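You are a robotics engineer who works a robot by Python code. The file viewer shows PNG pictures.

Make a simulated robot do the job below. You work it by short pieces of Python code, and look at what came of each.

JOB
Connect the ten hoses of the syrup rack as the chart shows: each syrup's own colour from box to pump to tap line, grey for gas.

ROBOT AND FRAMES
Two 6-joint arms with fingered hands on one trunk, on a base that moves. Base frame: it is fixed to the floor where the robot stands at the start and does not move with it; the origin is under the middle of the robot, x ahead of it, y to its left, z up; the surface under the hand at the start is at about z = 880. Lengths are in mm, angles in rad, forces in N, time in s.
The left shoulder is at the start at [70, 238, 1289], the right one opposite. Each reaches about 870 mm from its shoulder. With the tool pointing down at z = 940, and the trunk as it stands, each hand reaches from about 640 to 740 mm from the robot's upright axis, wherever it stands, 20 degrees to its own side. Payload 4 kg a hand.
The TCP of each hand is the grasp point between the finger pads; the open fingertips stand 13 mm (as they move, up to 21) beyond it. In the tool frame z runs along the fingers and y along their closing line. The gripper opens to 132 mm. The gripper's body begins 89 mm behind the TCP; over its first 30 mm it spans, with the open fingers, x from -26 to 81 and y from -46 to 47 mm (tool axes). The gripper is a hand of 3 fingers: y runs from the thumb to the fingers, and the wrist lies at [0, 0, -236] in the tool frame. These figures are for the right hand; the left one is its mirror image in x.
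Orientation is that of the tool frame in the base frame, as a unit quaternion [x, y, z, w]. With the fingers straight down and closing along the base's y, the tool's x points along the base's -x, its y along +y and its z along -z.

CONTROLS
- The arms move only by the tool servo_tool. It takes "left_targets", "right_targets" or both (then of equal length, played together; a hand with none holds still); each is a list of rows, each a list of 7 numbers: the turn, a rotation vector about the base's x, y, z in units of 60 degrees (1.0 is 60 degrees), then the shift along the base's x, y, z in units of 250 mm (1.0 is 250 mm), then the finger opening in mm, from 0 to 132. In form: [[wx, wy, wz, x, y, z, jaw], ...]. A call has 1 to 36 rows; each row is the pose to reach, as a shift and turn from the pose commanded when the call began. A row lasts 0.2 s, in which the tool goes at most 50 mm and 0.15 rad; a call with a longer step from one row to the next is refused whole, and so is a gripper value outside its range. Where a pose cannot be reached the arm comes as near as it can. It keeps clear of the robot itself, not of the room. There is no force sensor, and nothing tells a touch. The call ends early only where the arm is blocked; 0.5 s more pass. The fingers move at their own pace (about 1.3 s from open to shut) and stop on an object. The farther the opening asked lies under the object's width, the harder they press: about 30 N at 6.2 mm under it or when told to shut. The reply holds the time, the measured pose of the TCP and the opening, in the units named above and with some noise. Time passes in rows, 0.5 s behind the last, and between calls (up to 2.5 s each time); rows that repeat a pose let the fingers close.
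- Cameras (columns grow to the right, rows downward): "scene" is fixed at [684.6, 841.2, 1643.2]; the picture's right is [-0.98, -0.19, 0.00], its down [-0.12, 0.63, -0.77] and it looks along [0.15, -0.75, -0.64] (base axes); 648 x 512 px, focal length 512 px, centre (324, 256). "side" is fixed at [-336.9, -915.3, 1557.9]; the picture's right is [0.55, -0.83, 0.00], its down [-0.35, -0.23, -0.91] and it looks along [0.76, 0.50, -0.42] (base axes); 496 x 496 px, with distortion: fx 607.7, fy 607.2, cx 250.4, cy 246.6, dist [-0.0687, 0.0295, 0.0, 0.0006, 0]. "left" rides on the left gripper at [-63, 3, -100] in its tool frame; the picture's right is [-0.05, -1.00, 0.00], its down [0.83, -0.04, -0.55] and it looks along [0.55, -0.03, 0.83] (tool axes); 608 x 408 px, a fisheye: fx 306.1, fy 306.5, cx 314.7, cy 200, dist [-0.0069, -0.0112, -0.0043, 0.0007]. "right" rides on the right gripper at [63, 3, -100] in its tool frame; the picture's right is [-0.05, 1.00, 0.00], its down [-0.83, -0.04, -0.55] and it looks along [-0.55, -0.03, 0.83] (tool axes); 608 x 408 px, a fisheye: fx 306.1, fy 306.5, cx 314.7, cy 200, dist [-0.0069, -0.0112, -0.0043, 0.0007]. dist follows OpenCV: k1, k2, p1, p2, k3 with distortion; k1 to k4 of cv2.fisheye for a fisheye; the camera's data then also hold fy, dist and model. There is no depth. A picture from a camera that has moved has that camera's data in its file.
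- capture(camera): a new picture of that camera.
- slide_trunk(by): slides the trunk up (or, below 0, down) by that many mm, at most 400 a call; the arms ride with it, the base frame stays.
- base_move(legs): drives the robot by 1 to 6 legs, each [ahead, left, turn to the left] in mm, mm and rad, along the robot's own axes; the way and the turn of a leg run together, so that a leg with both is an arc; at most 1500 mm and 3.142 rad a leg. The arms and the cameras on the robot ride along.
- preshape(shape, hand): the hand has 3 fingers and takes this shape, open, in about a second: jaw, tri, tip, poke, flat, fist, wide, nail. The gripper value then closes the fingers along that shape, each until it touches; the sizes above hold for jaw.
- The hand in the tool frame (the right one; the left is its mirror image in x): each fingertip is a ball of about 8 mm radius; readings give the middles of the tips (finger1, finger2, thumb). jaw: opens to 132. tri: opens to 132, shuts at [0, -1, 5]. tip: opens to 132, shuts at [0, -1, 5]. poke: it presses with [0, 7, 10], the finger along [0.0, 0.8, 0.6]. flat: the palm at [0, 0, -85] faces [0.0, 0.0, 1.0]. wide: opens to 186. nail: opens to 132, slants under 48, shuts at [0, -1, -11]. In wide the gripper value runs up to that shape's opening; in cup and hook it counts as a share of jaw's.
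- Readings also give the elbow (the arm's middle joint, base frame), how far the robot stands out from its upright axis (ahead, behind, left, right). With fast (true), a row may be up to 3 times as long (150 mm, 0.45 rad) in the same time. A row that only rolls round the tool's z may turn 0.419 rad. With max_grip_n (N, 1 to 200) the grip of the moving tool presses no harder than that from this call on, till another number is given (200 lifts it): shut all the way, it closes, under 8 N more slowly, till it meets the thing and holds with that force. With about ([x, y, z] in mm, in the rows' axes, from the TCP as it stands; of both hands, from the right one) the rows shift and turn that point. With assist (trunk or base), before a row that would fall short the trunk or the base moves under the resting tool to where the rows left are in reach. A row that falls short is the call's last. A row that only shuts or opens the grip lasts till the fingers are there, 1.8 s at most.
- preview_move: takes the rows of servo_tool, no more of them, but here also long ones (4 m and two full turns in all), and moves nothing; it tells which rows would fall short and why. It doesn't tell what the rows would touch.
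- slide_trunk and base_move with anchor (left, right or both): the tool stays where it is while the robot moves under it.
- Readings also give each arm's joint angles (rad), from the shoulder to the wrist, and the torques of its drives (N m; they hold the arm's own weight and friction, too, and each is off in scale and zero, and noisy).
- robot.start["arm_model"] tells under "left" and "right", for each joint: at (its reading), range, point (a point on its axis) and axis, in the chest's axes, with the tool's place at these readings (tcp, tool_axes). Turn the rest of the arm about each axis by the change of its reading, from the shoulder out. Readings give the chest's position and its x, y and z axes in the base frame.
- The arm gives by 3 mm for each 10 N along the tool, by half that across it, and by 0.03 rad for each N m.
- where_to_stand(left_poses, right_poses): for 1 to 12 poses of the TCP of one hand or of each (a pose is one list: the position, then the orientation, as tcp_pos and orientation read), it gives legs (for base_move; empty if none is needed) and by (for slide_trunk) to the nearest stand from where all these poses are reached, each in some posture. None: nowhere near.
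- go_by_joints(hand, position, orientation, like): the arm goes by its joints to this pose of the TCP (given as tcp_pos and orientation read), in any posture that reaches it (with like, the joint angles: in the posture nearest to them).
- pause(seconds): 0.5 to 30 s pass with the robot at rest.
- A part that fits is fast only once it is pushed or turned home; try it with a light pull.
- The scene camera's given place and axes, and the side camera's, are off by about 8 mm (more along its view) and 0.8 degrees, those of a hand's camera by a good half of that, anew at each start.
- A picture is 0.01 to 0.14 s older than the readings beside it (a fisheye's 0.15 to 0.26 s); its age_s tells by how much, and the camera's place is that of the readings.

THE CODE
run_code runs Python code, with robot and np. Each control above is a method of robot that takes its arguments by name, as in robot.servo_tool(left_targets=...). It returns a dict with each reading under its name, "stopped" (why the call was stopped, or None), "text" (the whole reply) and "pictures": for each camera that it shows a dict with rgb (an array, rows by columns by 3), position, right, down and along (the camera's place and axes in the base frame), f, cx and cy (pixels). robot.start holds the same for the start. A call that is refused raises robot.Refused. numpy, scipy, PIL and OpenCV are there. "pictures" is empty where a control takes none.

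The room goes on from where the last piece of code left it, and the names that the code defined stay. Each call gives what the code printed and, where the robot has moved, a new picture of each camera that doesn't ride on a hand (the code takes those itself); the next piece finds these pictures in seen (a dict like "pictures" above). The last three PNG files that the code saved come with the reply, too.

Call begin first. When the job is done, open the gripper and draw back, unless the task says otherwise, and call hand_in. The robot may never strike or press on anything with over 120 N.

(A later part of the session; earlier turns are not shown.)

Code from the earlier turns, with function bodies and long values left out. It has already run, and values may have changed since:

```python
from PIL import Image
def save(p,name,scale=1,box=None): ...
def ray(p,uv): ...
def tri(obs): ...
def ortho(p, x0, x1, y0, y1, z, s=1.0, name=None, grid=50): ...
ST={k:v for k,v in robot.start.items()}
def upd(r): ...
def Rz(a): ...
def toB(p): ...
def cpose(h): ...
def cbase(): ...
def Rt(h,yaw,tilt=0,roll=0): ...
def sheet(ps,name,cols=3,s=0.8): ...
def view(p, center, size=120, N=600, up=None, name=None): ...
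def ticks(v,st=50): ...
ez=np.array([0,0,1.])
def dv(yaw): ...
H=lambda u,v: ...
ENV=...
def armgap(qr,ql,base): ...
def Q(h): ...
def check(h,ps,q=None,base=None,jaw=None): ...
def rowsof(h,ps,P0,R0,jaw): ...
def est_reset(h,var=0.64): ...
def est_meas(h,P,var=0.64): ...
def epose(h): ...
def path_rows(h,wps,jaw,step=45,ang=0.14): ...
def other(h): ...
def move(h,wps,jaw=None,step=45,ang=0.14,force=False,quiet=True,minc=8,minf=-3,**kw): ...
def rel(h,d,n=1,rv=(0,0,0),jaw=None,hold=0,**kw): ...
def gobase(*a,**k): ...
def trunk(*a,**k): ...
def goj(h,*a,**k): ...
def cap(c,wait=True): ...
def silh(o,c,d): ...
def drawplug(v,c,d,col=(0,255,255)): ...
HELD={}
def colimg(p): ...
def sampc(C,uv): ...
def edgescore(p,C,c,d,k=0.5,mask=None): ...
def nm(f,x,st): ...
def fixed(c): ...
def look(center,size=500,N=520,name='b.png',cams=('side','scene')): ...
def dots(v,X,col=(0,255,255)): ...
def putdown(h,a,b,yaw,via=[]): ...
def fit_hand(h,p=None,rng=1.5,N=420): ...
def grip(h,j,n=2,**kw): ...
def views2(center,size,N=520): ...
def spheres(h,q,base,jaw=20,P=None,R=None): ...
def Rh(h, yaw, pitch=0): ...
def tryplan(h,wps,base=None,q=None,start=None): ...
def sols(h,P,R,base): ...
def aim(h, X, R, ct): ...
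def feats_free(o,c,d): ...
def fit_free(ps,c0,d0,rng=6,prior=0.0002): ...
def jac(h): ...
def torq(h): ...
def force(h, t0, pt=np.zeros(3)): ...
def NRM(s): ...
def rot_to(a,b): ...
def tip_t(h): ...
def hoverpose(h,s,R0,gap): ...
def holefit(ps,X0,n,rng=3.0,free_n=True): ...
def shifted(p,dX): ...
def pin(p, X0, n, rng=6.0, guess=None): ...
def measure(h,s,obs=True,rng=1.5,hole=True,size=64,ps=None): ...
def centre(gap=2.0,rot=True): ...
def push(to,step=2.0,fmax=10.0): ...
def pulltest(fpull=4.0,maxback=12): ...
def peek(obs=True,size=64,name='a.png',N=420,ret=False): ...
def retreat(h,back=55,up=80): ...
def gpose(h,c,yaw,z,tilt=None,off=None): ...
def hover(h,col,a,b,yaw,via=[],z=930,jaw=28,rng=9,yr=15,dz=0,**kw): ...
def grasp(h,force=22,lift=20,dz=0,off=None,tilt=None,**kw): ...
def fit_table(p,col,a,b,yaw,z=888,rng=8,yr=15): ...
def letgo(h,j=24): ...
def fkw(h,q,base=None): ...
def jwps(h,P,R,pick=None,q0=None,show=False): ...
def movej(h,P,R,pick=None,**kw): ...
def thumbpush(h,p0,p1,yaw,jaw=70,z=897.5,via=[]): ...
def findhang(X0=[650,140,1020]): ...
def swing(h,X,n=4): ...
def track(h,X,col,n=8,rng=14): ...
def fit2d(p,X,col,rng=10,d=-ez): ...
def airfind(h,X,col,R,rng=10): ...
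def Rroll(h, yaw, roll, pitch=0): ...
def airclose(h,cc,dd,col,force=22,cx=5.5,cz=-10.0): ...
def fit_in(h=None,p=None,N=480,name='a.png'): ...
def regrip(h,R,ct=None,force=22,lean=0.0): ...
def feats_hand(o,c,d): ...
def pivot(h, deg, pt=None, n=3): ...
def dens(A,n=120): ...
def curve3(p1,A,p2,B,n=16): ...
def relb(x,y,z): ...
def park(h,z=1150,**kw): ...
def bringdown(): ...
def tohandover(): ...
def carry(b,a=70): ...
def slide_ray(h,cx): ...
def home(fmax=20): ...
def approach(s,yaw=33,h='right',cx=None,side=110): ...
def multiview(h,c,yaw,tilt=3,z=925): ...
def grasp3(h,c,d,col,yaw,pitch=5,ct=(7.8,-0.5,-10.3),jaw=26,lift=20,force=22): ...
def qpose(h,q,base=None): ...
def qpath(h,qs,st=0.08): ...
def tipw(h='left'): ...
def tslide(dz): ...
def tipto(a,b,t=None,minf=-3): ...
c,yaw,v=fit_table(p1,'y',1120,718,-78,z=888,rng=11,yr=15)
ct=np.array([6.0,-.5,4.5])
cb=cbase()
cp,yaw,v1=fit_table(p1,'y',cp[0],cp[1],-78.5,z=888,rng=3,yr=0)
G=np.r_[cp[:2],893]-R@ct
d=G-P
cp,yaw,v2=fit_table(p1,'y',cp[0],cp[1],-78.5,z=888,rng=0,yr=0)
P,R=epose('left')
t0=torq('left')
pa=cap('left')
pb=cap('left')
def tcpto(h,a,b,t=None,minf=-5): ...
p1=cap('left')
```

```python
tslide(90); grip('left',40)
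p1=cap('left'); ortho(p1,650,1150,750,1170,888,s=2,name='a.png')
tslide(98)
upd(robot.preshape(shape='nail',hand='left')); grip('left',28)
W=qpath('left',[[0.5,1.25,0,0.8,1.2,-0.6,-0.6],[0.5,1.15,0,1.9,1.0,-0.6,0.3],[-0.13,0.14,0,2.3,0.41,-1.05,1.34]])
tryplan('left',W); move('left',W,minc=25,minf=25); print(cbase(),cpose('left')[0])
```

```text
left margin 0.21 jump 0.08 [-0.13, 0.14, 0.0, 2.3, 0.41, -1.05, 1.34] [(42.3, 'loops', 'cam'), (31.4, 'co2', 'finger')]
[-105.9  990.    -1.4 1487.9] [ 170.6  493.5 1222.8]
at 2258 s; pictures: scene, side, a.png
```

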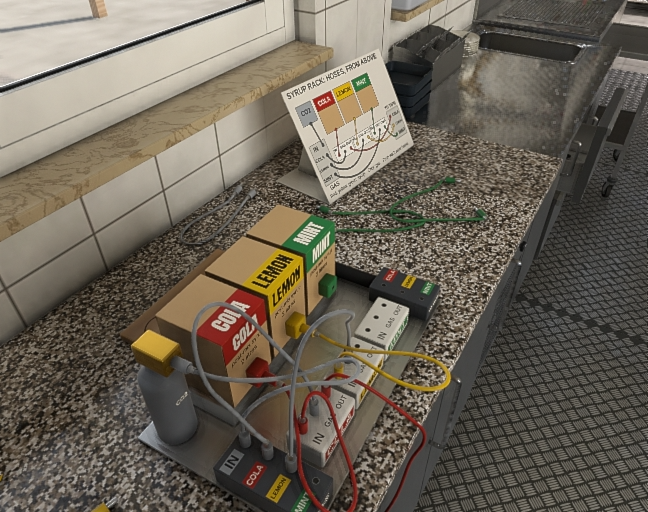

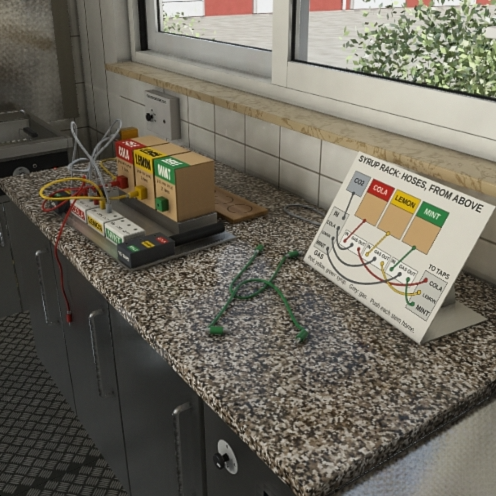

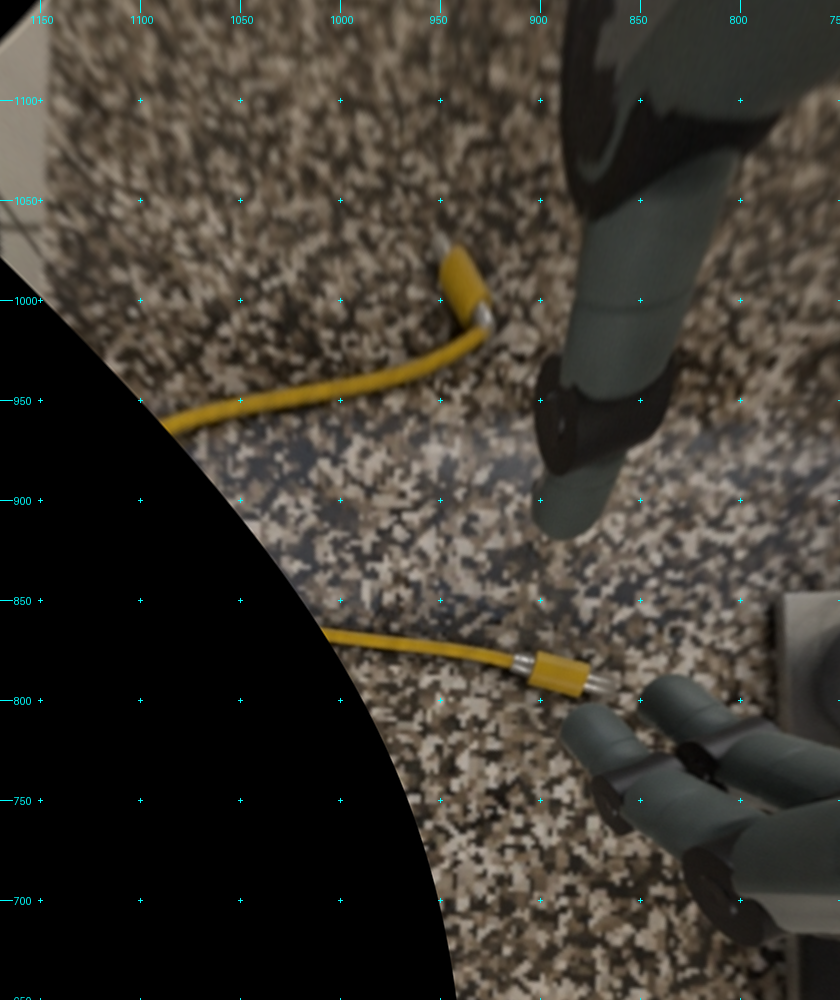

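```python
gobase(-60,1000,0.35)
gobase(150,1010,0.35)
trunk(1440)
G,R=gpose('right',np.array([813,890,888.]),-102,930); sols('right',G,R,cbase()); print(np.round(Q('right'),2).tolist())
sols('right',G-[0,0,52],R,cbase())
```

```text
base [-54.1 998.9] 0.32 1488
base [ 147.4 1008.1] 0.346 1488
trunk 1443
right [0.64, 0.16, 0.0, 0.89, 0.08, -1.56, 0.46] 0.45 [(36.0, 'loops', 'upper'), (52.2, 'counter', 'finger')]
[-0.47, 0.24, 0.0, 2.31, 0.25, -0.33, 1.55]
right [0.71, 0.14, 0.0, 0.59, 0.06, -1.33, 0.45] 0.54 [(43.2, 'loops', 'upper'), (0.2, 'counter', 'finger')]
at 2267 s; pictures: scene, side
```

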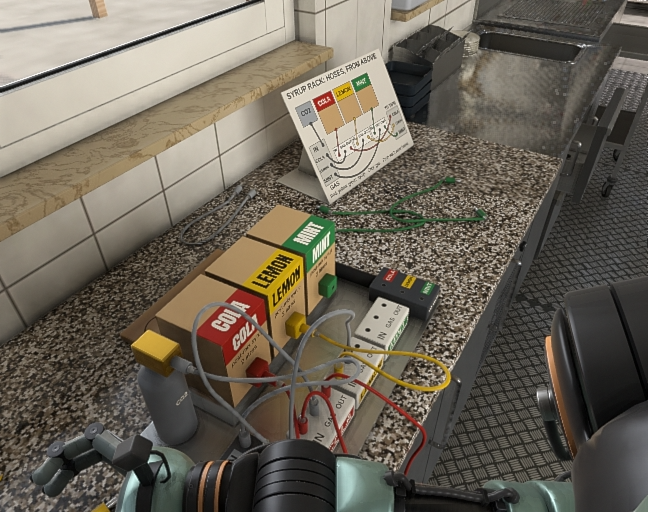

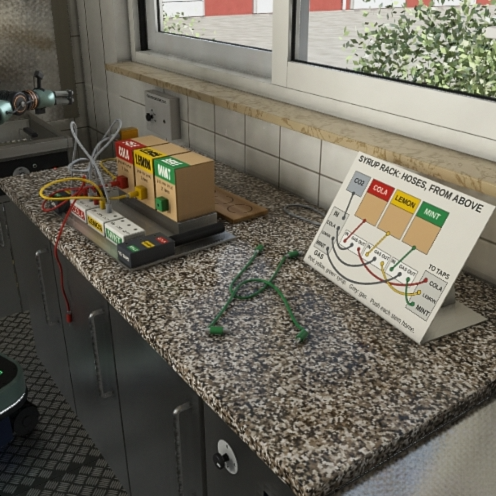

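```python
G,R=gpose('right',np.array([800,905,888.]),-102,990)
W,q1=jwps('right',G,R,lambda q:q[5]<0); tryplan('right',W); print([np.round(w[0]).tolist() for w in W[::4]])
move('right',W,minc=15,minf=25,jaw=26)
v=hover('right','y',813,890,-102,rng=7,yr=8,jaw=26); save(v,'a.png')
```

```text
right margin 0.23 jump 0.1 [0.6, 0.14, 0.0, 1.15, 0.07, -1.78, 0.49] [(41.9, 'loops', 'upper'), (78.6, 'counter', 'finger')]
[[717.0, 961.0, 1147.0], [784.0, 943.0, 1040.0], [815.0, 923.0, 978.0], [812.0, 912.0, 971.0]]
plug [812.2 892.3 888. ] yaw -106.0 score 0.78
at 2272 s; pictures: scene, side, a.png
```

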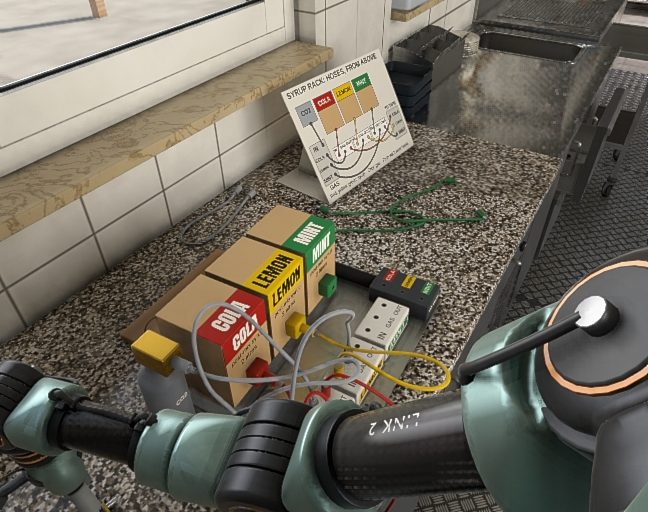

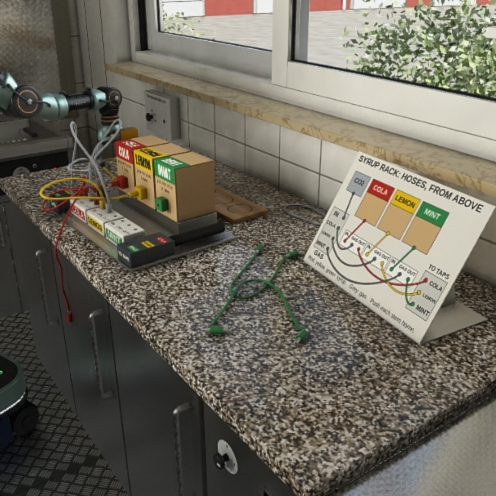

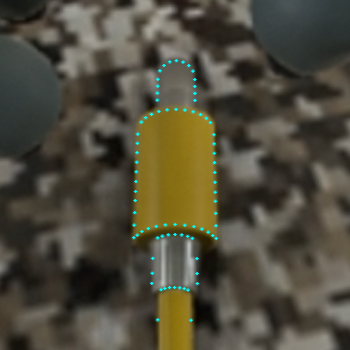

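```python
im=grasp('right',dz=-2.6,off=7.5,minf=-8); Image.fromarray(im).save('a.png'); print(ST['right_finger_gap'],HELD)
LW=[((790,930,1000),Rt('right',-70,3)),((770,960,1050),Rt('right',-30,8)),((770,970,1085),Rt('right',0,20)),((760,985,1150),Rt('right',30,52)),((750,990,1230),Rt('right',46,78)),((740,995,1330),Rt('right',56,90)),((700,1000,1450),Rt('right',72,92))]
tryplan('right',LW)
```

```text
plug [813.2 891.6 888. ] yaw -106.1 score 0.71
plug [812.8 891.6 888. ] yaw -106.0 score 0.78
corr [-0.6 -0.2 -0.2] c_t [-8.  -0.5 -9.7]
right held c [-8.3 -1.6 -9.8] yaw -0.8 pitch 2.2 shift [ 0.3 -0.9 -1.2  0.8] score 0.54 y [9.4, 11.0, -14.7]
7.8 {'right': (array([-8.3, -1.6, -9.8]), array([-1., -0.,  0.]), 'y')}
right margin 0.08 jump 0.39 [0.15, 1.26, 0.0, 2.22, 2.19, -0.37, -2.3] [(32.0, 'loops', 'fore'), (40.5, 'counter', 'finger')]
at 2279 s; pictures: scene, side, a.png
```

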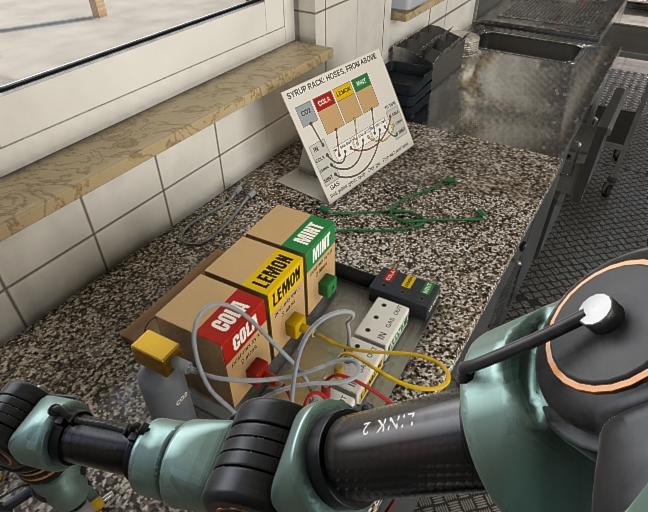

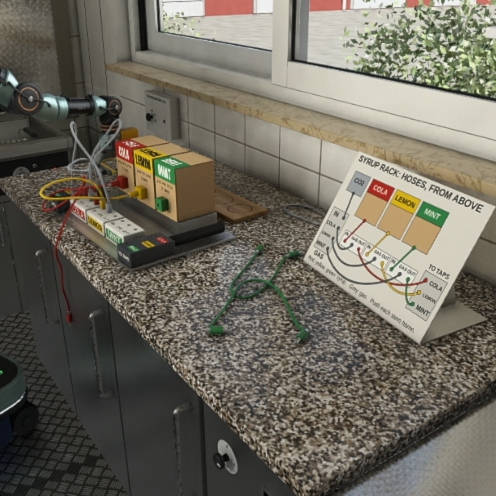

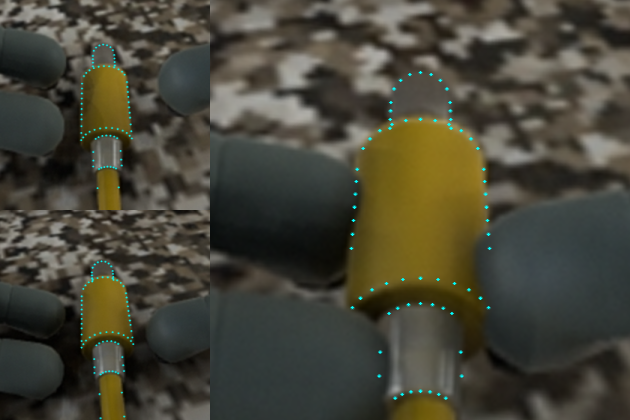

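```python
trunk(1491)
LW=[((800,940,1010),Rt('right',-75,3)),((780,975,1070),Rt('right',-30,8)),((780,985,1110),Rt('right',0,20)),((770,1000,1175),Rt('right',30,52)),((760,1005,1250),Rt('right',46,78)),((745,1005,1350),Rt('right',56,90)),((700,1005,1490),Rt('right',74,92))]
tryplan('right',LW)
move('right',LW[:4],step=20,ang=0.1); print(ST['right_finger_gap'])
pa=cap('right'); 
move('right',LW[4:],step=20,ang=0.1); print(ST['right_finger_gap'])
pb=cap('right'); sheet([pa,pb],'a.png',2,1)
```

```text
trunk 1490
right margin 0.19 jump 0.23 [0.19, 1.14, 0.0, 2.2, 2.08, -0.49, -2.25] [(57.1, 'loops', 'fore'), (85.0, 'counter', 'finger')]
7.5
7.5
at 2297 s; pictures: scene, side, a.png
```

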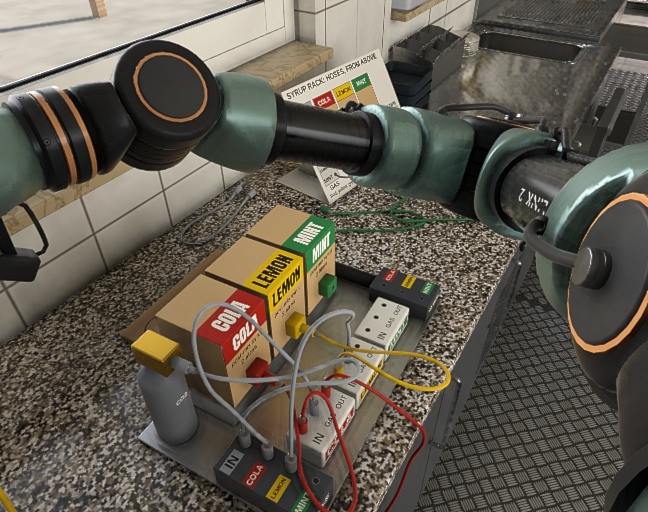

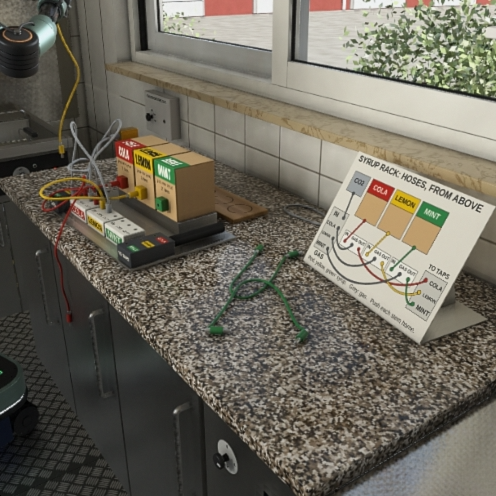

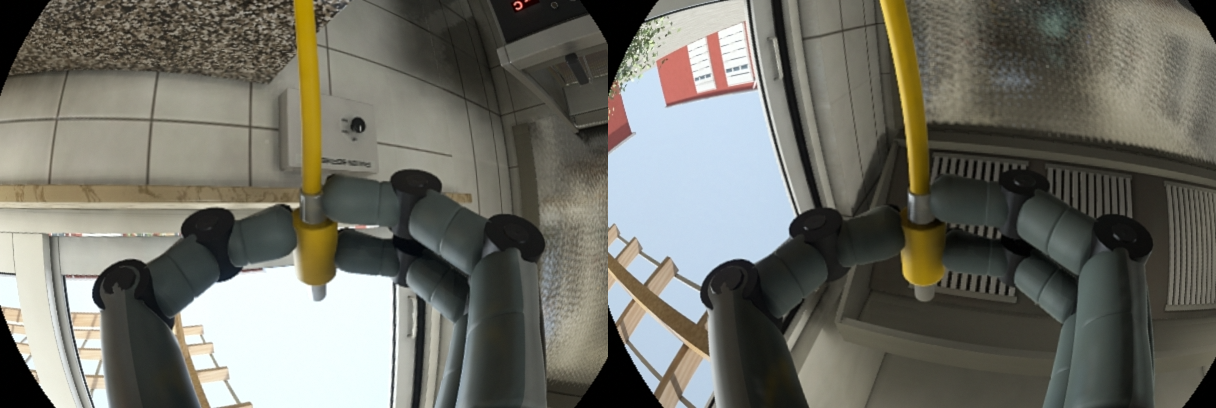

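```python
gobase(-170,1000,0.1); gobase(-170,250,0); gobase(110,200,0)
print(cpose('right')[0],ST['right_finger_gap'])
move('right',[((650,140,1540),Rt('right',70,92))],step=12,ang=0.05)
gobase(110,150,0,anchor='right')
tryplan('left',[((560,260,1040),Rh('left',-55,5))])
move('left',[((560,260,1040),Rh('left',-55,5))],jaw=30)
upd(robot.pause(seconds=20)); FV=findhang()
```

```text
base [-175. 1004.] 0.09 1490
base [-166.4  250.6] -0.001 1489
base [112.7 200.8] -0.005 1489
[ 625.1    7.4 1490. ] 7.5
base [105.5 151.8] 0.0 1490
left margin 0.31 jump 0.42 [-0.24, 0.17, 0.0, 1.53, 1.83, -0.97, -0.28] [(75.8, 'loops', 'fore'), (75.5, 'loops', 'finger')]
at 2344 s; pictures: scene, side, a.png
```

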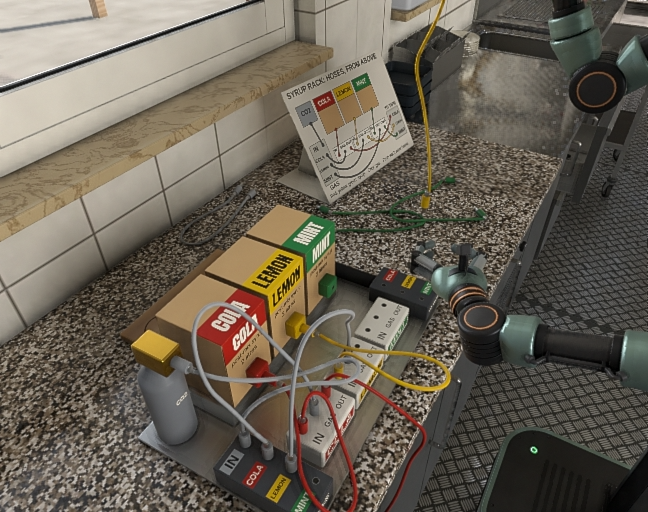

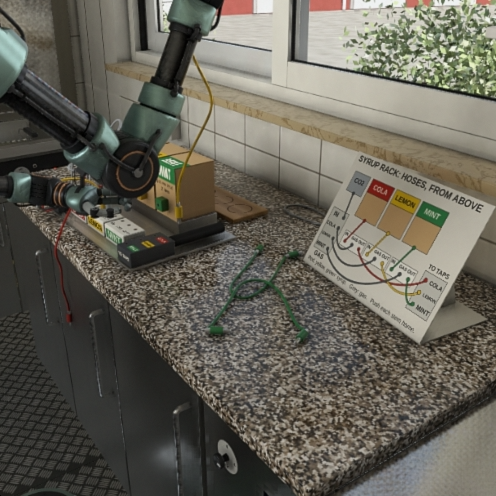

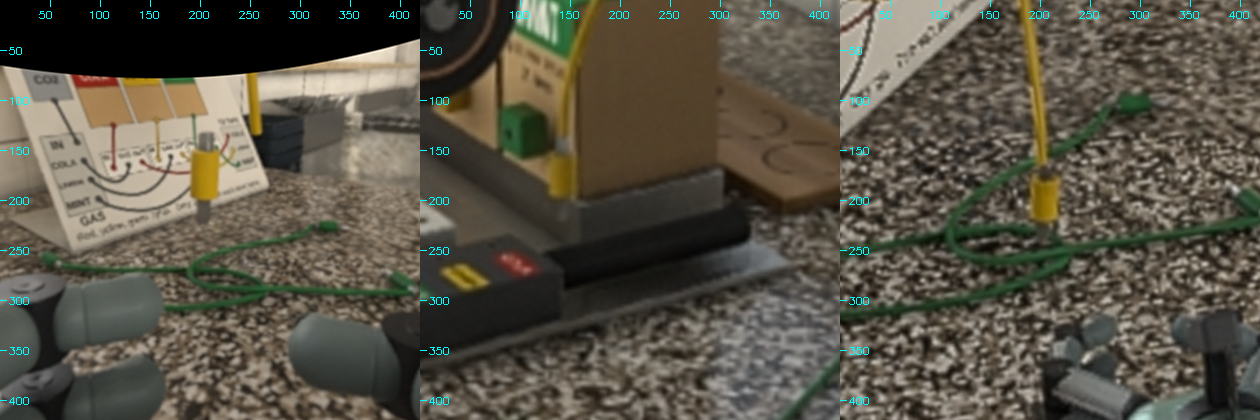

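```python
ims=[]
for i in range(3):
    upd(robot.pause(seconds=6.3)); ims.append(ticks(view(cap('left'),np.array([650,140,1020.]),260,420,up=ez)))
sheet(ims,'b.png',3,1); FV=findhang()
```

```text
at 2370 s; pictures: scene, side, b.png, a.png
```

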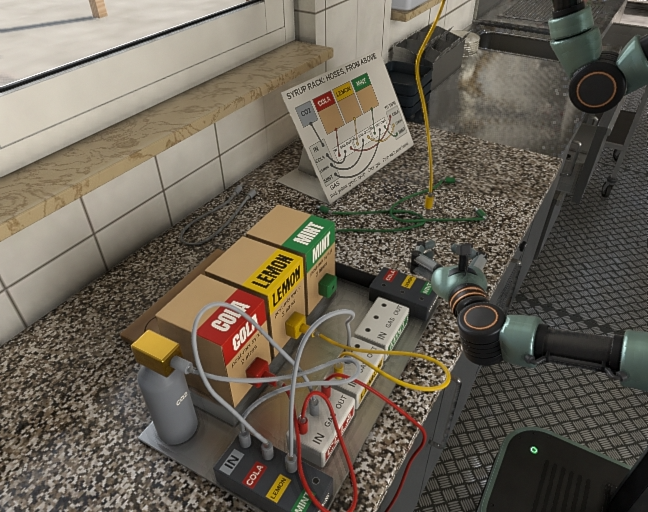

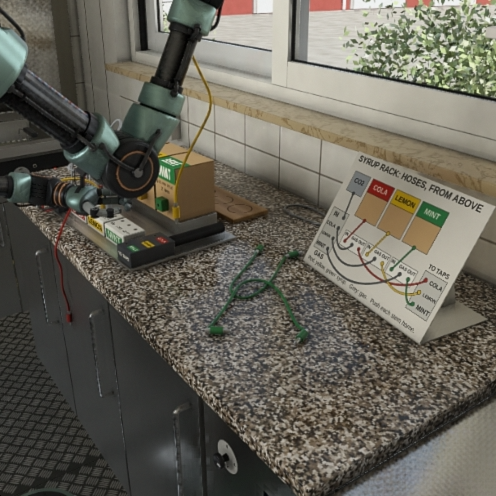

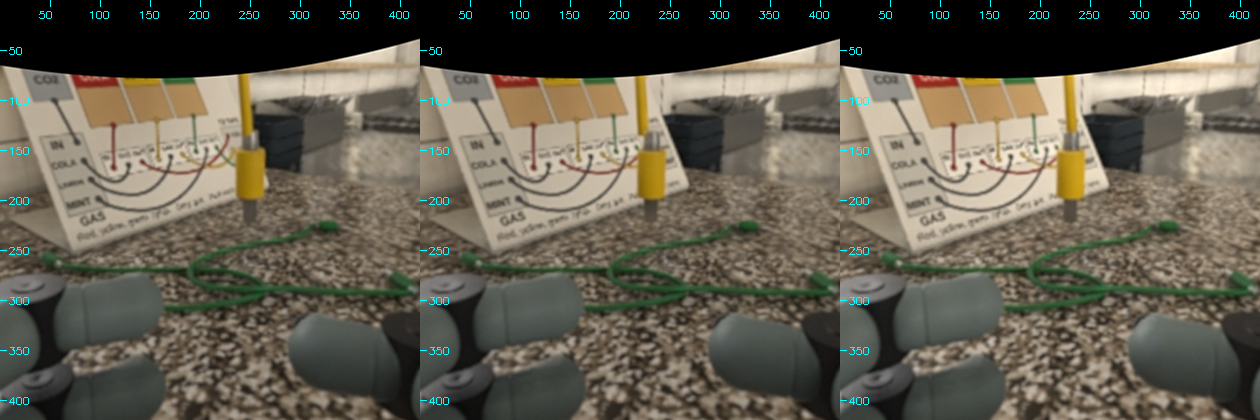

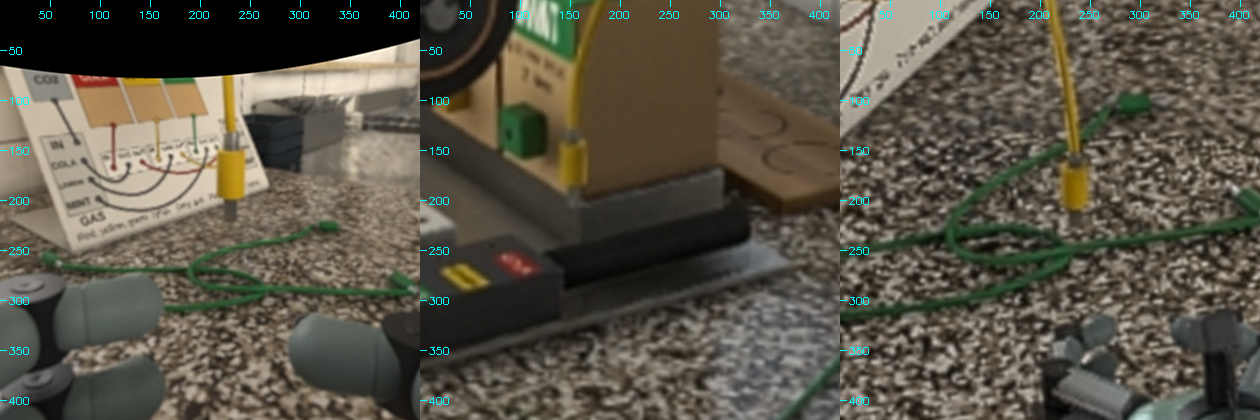

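```python
X3,e=tri([(FV[0],(231,174)),(FV[1],(153,165)),(FV[2],(235,189))]); X2,e2=tri([(FV[1],(153,165)),(FV[2],(235,189))]); print(X3,e,X2+[6,-10,-3])
X=X2+[6,-10,-3]; v=ray(FV[0],(231,174)); X=FV[0]['position']+v*((X-FV[0]['position'])@v); print(X)
cc,dd=airfind('left',X,'y',Rh('left',-55,5))
```

```text
[ 624.1  159.8 1050.5] [array([-2. ,  0.2]), array([ 4.4, -3.3]), array([5.7, 3.6])] [ 630.7  150.8 1047.4]
[ 629.1  149.7 1047.9]
X [ 630.2  149.7 1048.7] [[2.2, -0.3], [0.2, -0.1], [-1.7, 0.9], [-1.3, -0.6], [0.5, 0.2]] in tool [ 6.   0.3 -6.8]
at 2381 s; pictures: scene, side, a.png
```

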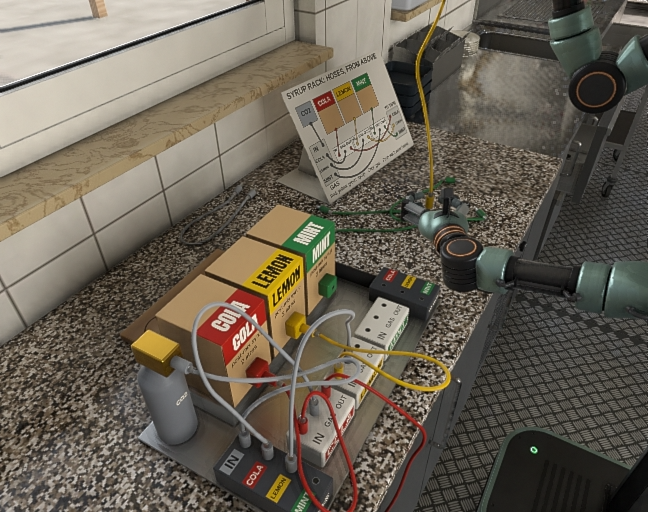

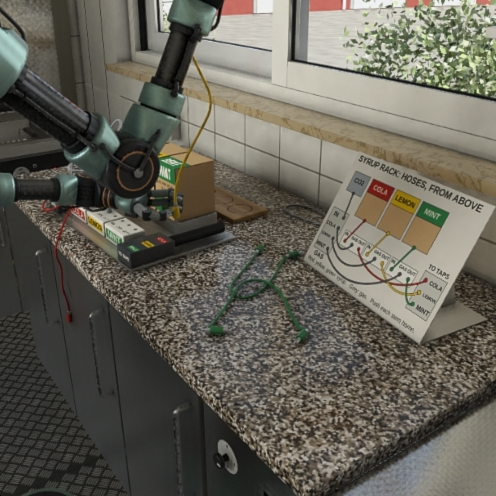

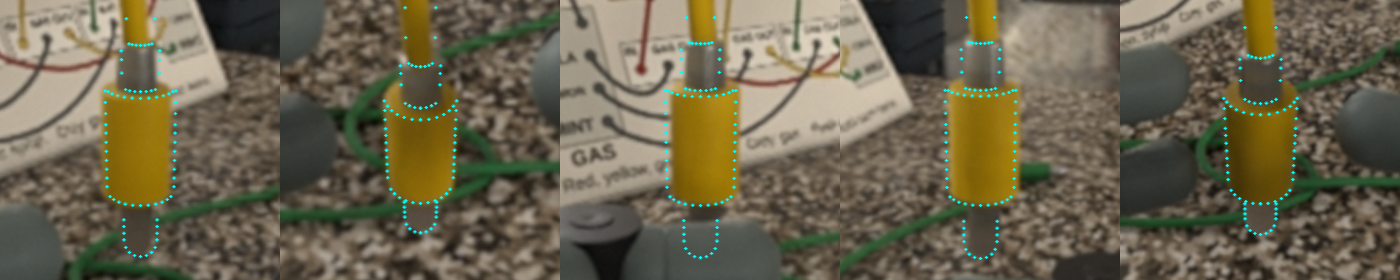

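```python
airclose('left',cc,dd,'y',cx=7.5,cz=-10.5); print(ST['left_finger_gap'])
import shutil; shutil.copy('b.png','c.png')
if ST['left_finger_gap']>5: bringdown()
print(ST['left_finger_gap'],ST['right_finger_gap'])
```

```text
left held c [  8.   -1.4 -10.3] yaw -5.2 pitch 6.4 shift [ 0.6 -0.3  5.  -1.3] score 0.52 y [11.3, 13.3, -15.0]
left held c [  7.9  -1.5 -10. ] yaw -4.3 pitch 8.6 shift [-0.1  0.2 -0.9 -2.3] score 0.51 y [11.2, 11.9, -13.5]
8.7
left held c [ 8.  -1.3 -9.9] yaw -3.6 pitch 8.8 shift [ 0.1 -0.1 -0.7 -0.1] score 0.5 y [11.2, 11.9, -13.5]
right held c [ -8.3  -1.4 -10.1] yaw -1.2 pitch 0.2 shift [-0.   0.2 -0.4  1.9] score 0.53 y [9.4, 11.0, -14.7]
8.6 7.5
at 2398 s; pictures: scene, side, c.png, a.png, b.png
```

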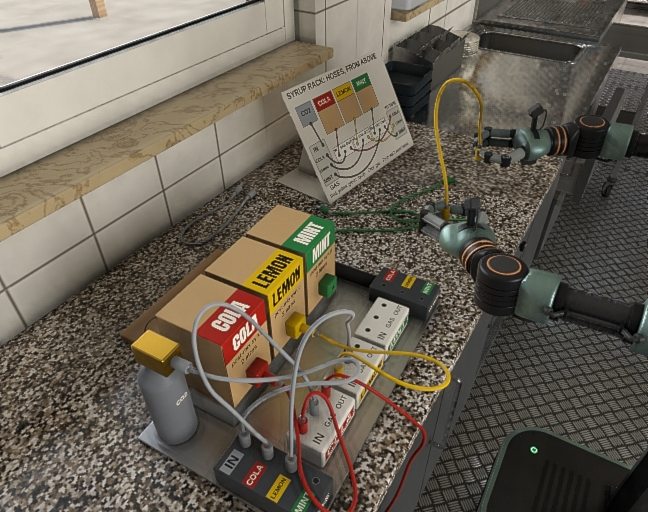

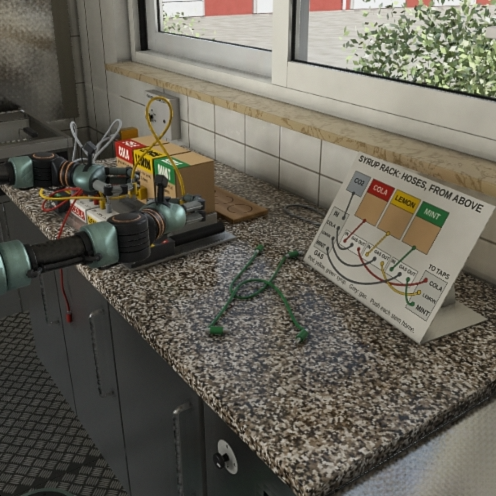

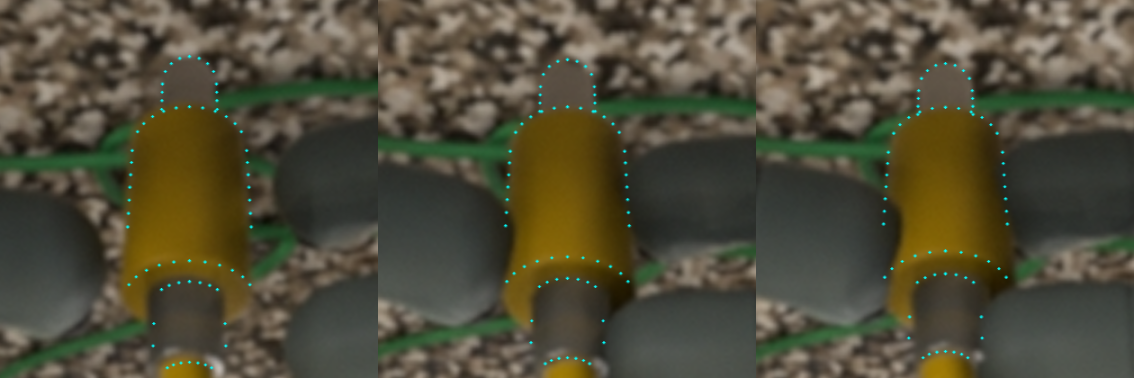

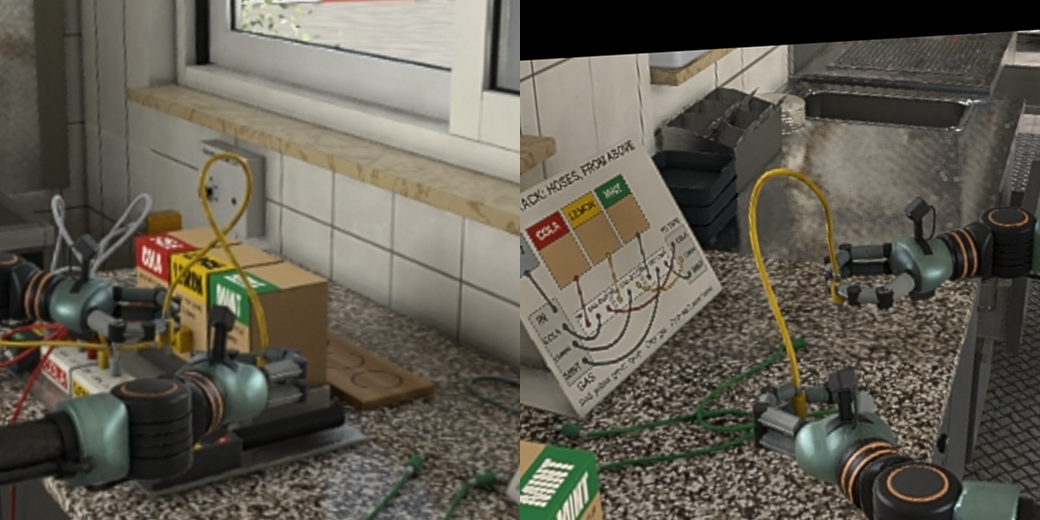

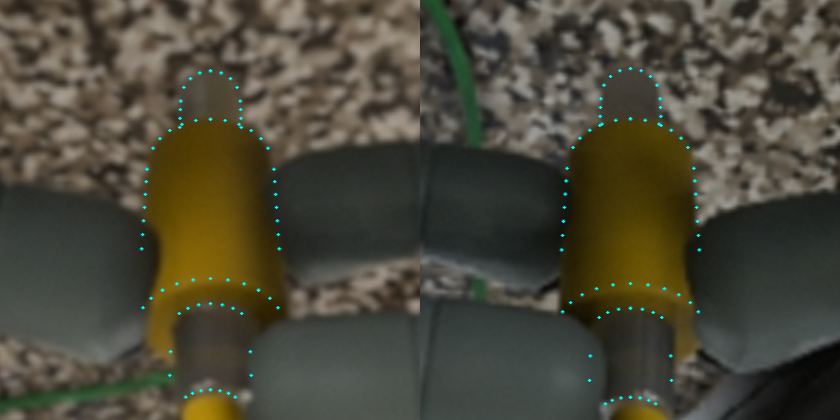

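```python
ENV['loops']=([570,540,930],[740,730,1195])
move('left',[((510,215,1160),Rh('left',-52,5))],step=25); move('right',[((550,-20,1100),Rh('right',40,5))],step=25)
print(np.round(Q('left'),2).tolist())
gobase(65,450,0)
sheet(views2((580,470,1080),620,620),'a.png',2,1); sheet([cap('left'),cap('right')],'b.png',2,1); print(cpose('left')[0],cpose('right')[0])
```

```text
[-0.52, 0.08, 0.0, 2.14, 1.47, -0.87, 0.15]
base [ 69.3 449.7] 0.002 1488
[ 468.6  517.8 1162.2] [ 510.7  282.9 1100.9]
at 2405 s; pictures: scene, side, a.png, b.png
```

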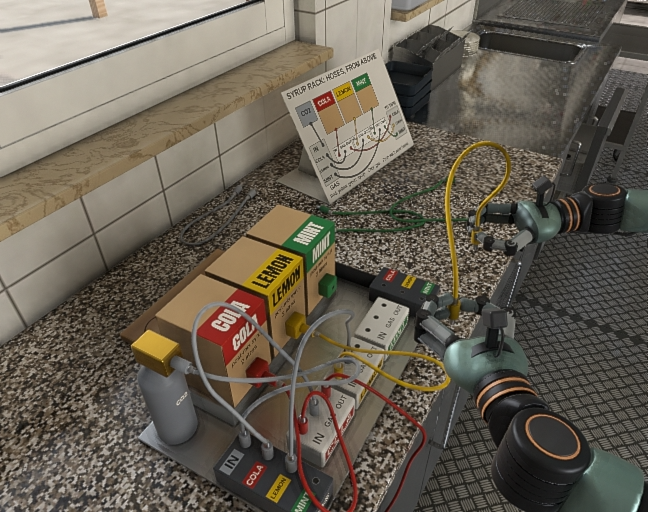

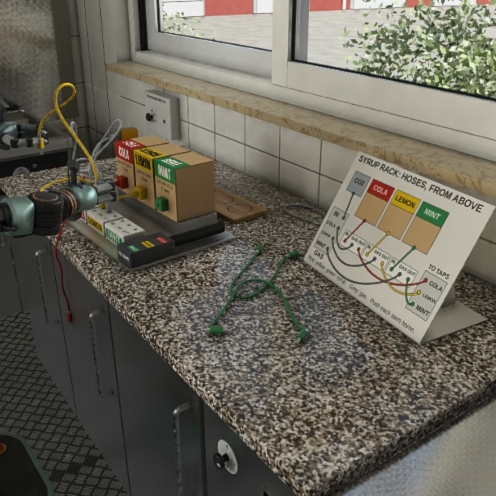

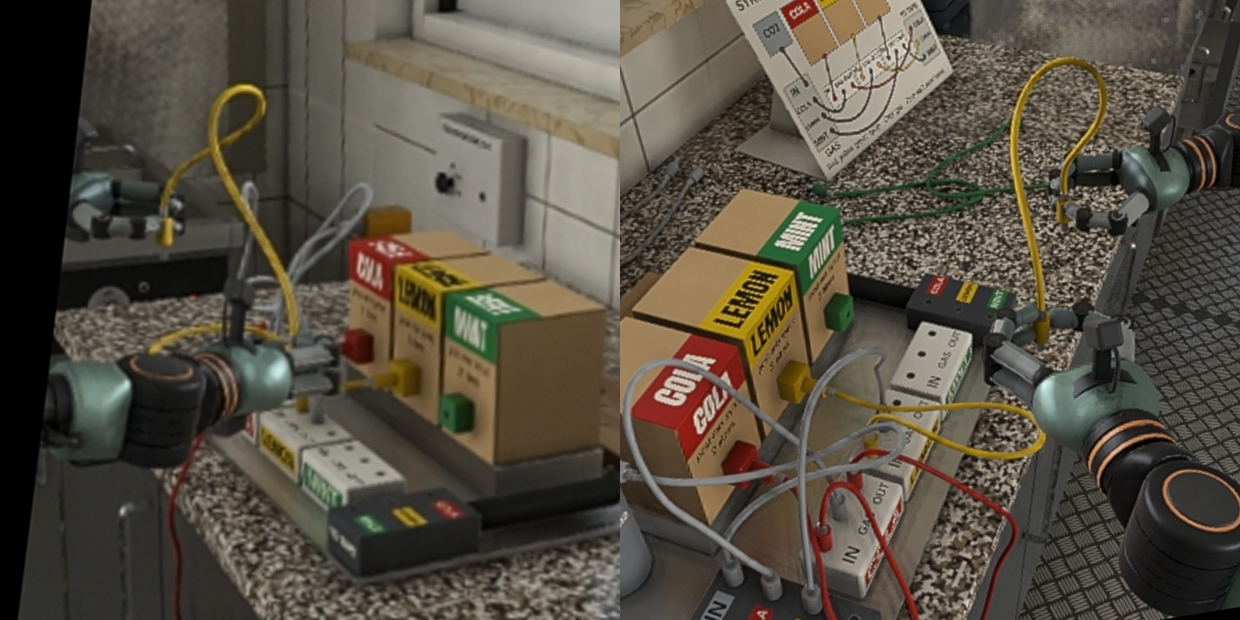

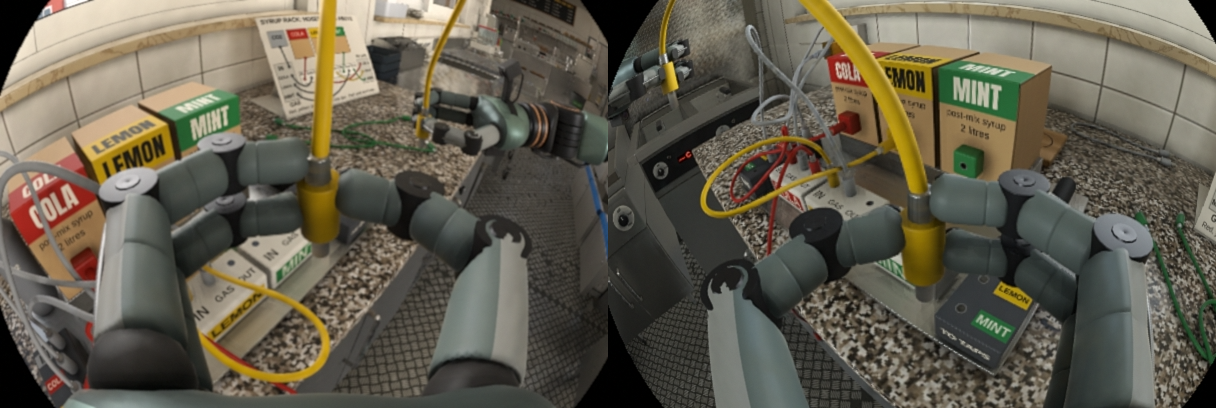

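```python
move('right',[((545,225,1060),Rh('right',38,5))],step=20)
gobase(70,565,0)
move('left',[((490,615,1170),Rh('left',-58,5))],step=20)
move('right',[((590,345,1000),Rh('right',35,5))],step=20)
sheet([cap('right'),cap('left')],'c.png',2,1)
approach('lO',yaw=33,cx=-8.2)
```

```text
base [ 68.1 565.6] -0.002 1489
[632.7 476.8 983.8] [83.9 54.4 -0.4]
right held c [ -8.1  -1.6 -10. ] yaw -0.3 pitch 0.9 shift [-0.2 -0.3  0.9 -0.7] score 0.47 y [9.4, 11.0, -14.7]
c_t [-8.2 -1.6 -9.9]
pins [([0.8, -1.0, 0.0], np.float64(1.01))]
tip-hole [ 1.8 -1.1 11.3] axis err deg [1.3 0.1 0. ] c_t [-8.2 -1.6 -9.9] d_t [-100.    -0.5    1.5]
at 2423 s; pictures: scene, side, c.png, a.png, b.png
```

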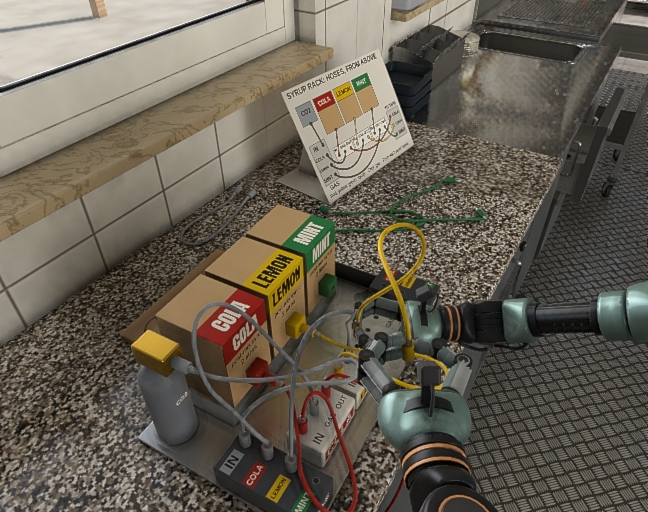

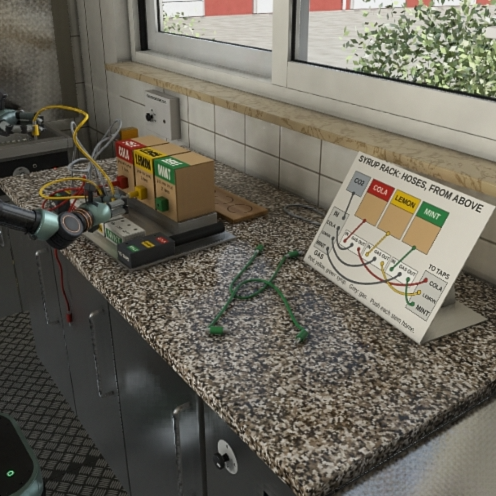

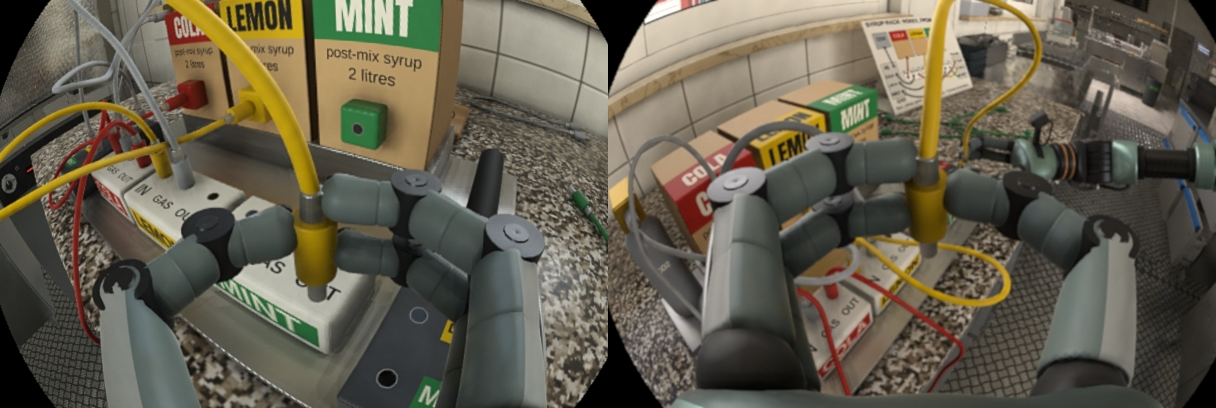

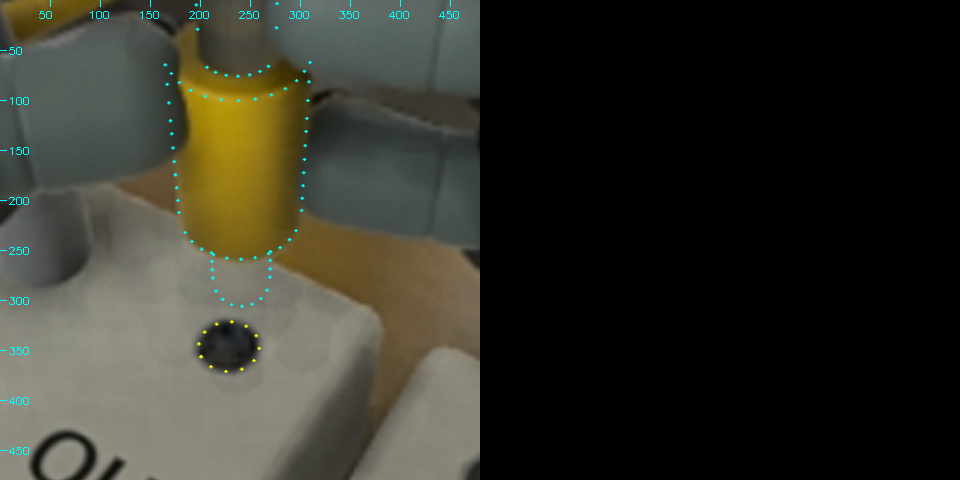

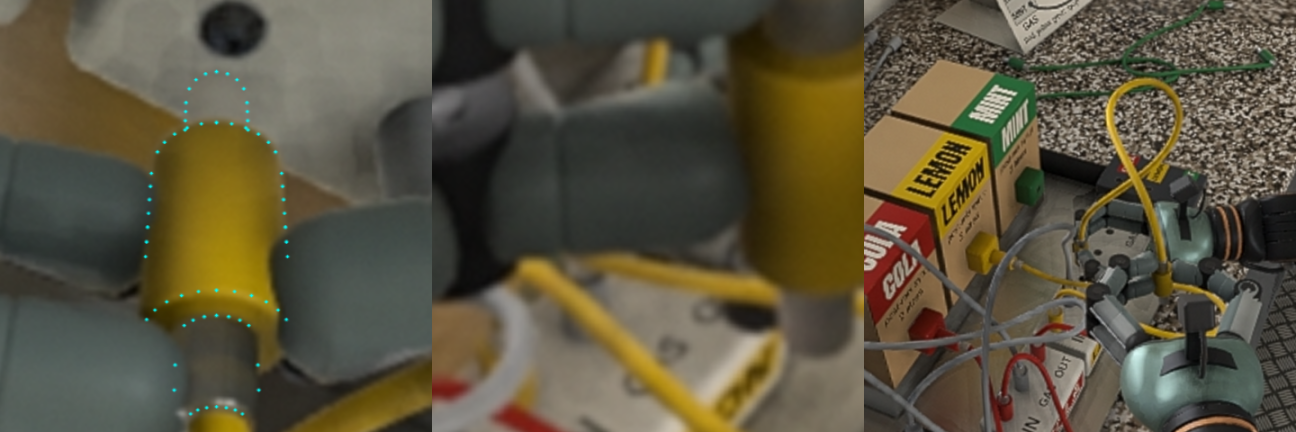

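```python
centre(3); push(12,1.5,8); v=fit_in()
```

```text
-1.5/-0.6 F-0.3 lat[0, 0, 0] | 0.0/1.1 F0.2 lat[1, 1, 0] | 1.5/3.2 F1.5 lat[2, 2, 0] | 3.0/4.3 F0.3 lat[0, 0, 0] | 4.5/5.4 F0.7 lat[0, 1, 0] | 6.0/7.5 F3.2 lat[1, 2, 0] | 7.5/7.0 F3.8 lat[1, 0, 0] | 9.0/7.5 F5.7 lat[1, 1, 0] | 10.5/10.8 F3.2 lat[0, 1, 0] | 12.0/11.0 F5.1 lat[1, 2, 0]
depth 9.1 lean away 0.8 left 1.1 off 0.2 0.1 score 0.60 c_t [ -7.7  -1.3 -10.3] d_t [-100.     1.    -0.1]
at 2435 s; pictures: scene, side, a.png
```

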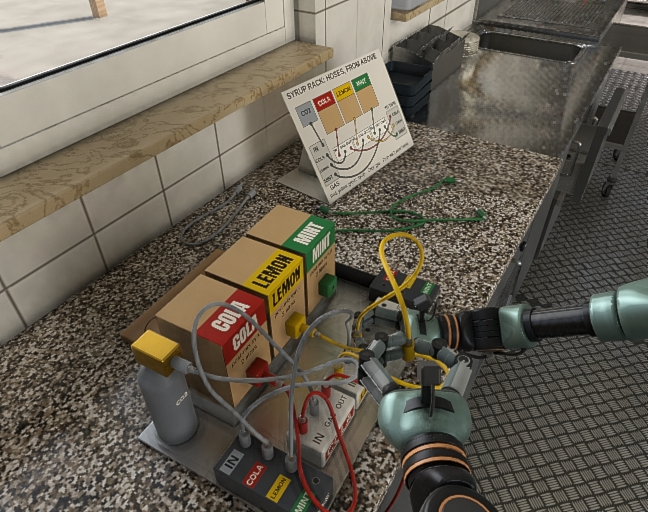

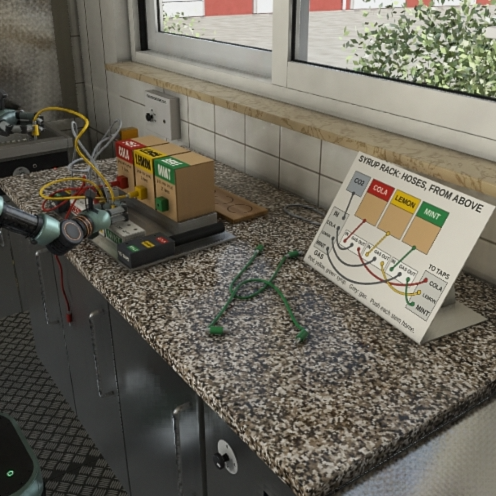

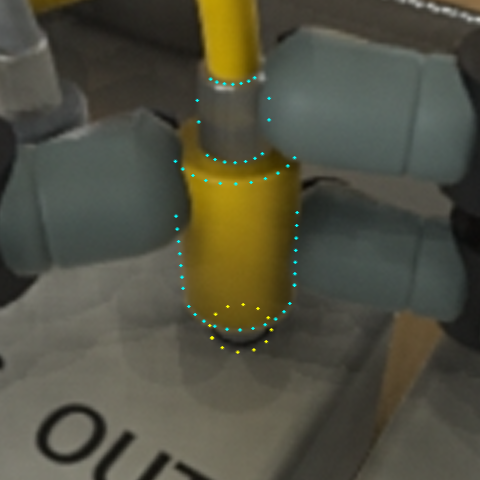

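```python
push(29,1.5,20); v1=fit_in(name=None); pulltest(4,18); v2=fit_in(name=None); sheet([v1,v2],'a.png',2,1)
```

```text
13.5/11.3 F6.9 lat[1, 2, 0] | 15.0/11.9 F9.9 lat[3, 2, 0] | 16.5/12.4 F11.3 lat[3, 1, 0] | 18.0/12.9 F13.0 lat[4, 1, 0] | 19.5/14.2 F16.1 lat[5, 3, 0] | 21.0/14.6 F16.0 lat[5, 1, 0] | 22.5/18.3 F12.2 lat[4, 2, 0] | 24.0/18.6 F14.9 lat[5, 1, 0] | 25.5/18.8 F19.1 lat[6, 4, 0] | 27.0/19.0 F20.3 lat[6, 3, 0]
depth 16.6 lean away 1.0 left 0.3 off 0.0 -0.1 score 0.61 c_t [ -7.2  -1.6 -10.5] d_t [-100.    -0.5   -1.3]
pull 25.0/18.9 F17.4 | 23.0/18.9 F14.9 | 21.0/18.7 F10.6 | 19.0/18.6 F6.5 | 17.0/17.5 F1.9 | 16.0/17.3 F-2.2 | 15.0/17.2 F-4.4
depth 16.3 lean away 0.8 left 0.2 off 0.0 -0.7 score 0.58 c_t [-8.9 -1.7 -9.4] d_t [-100.    -0.3    0. ]
at 2445 s; pictures: scene, side, a.png
```

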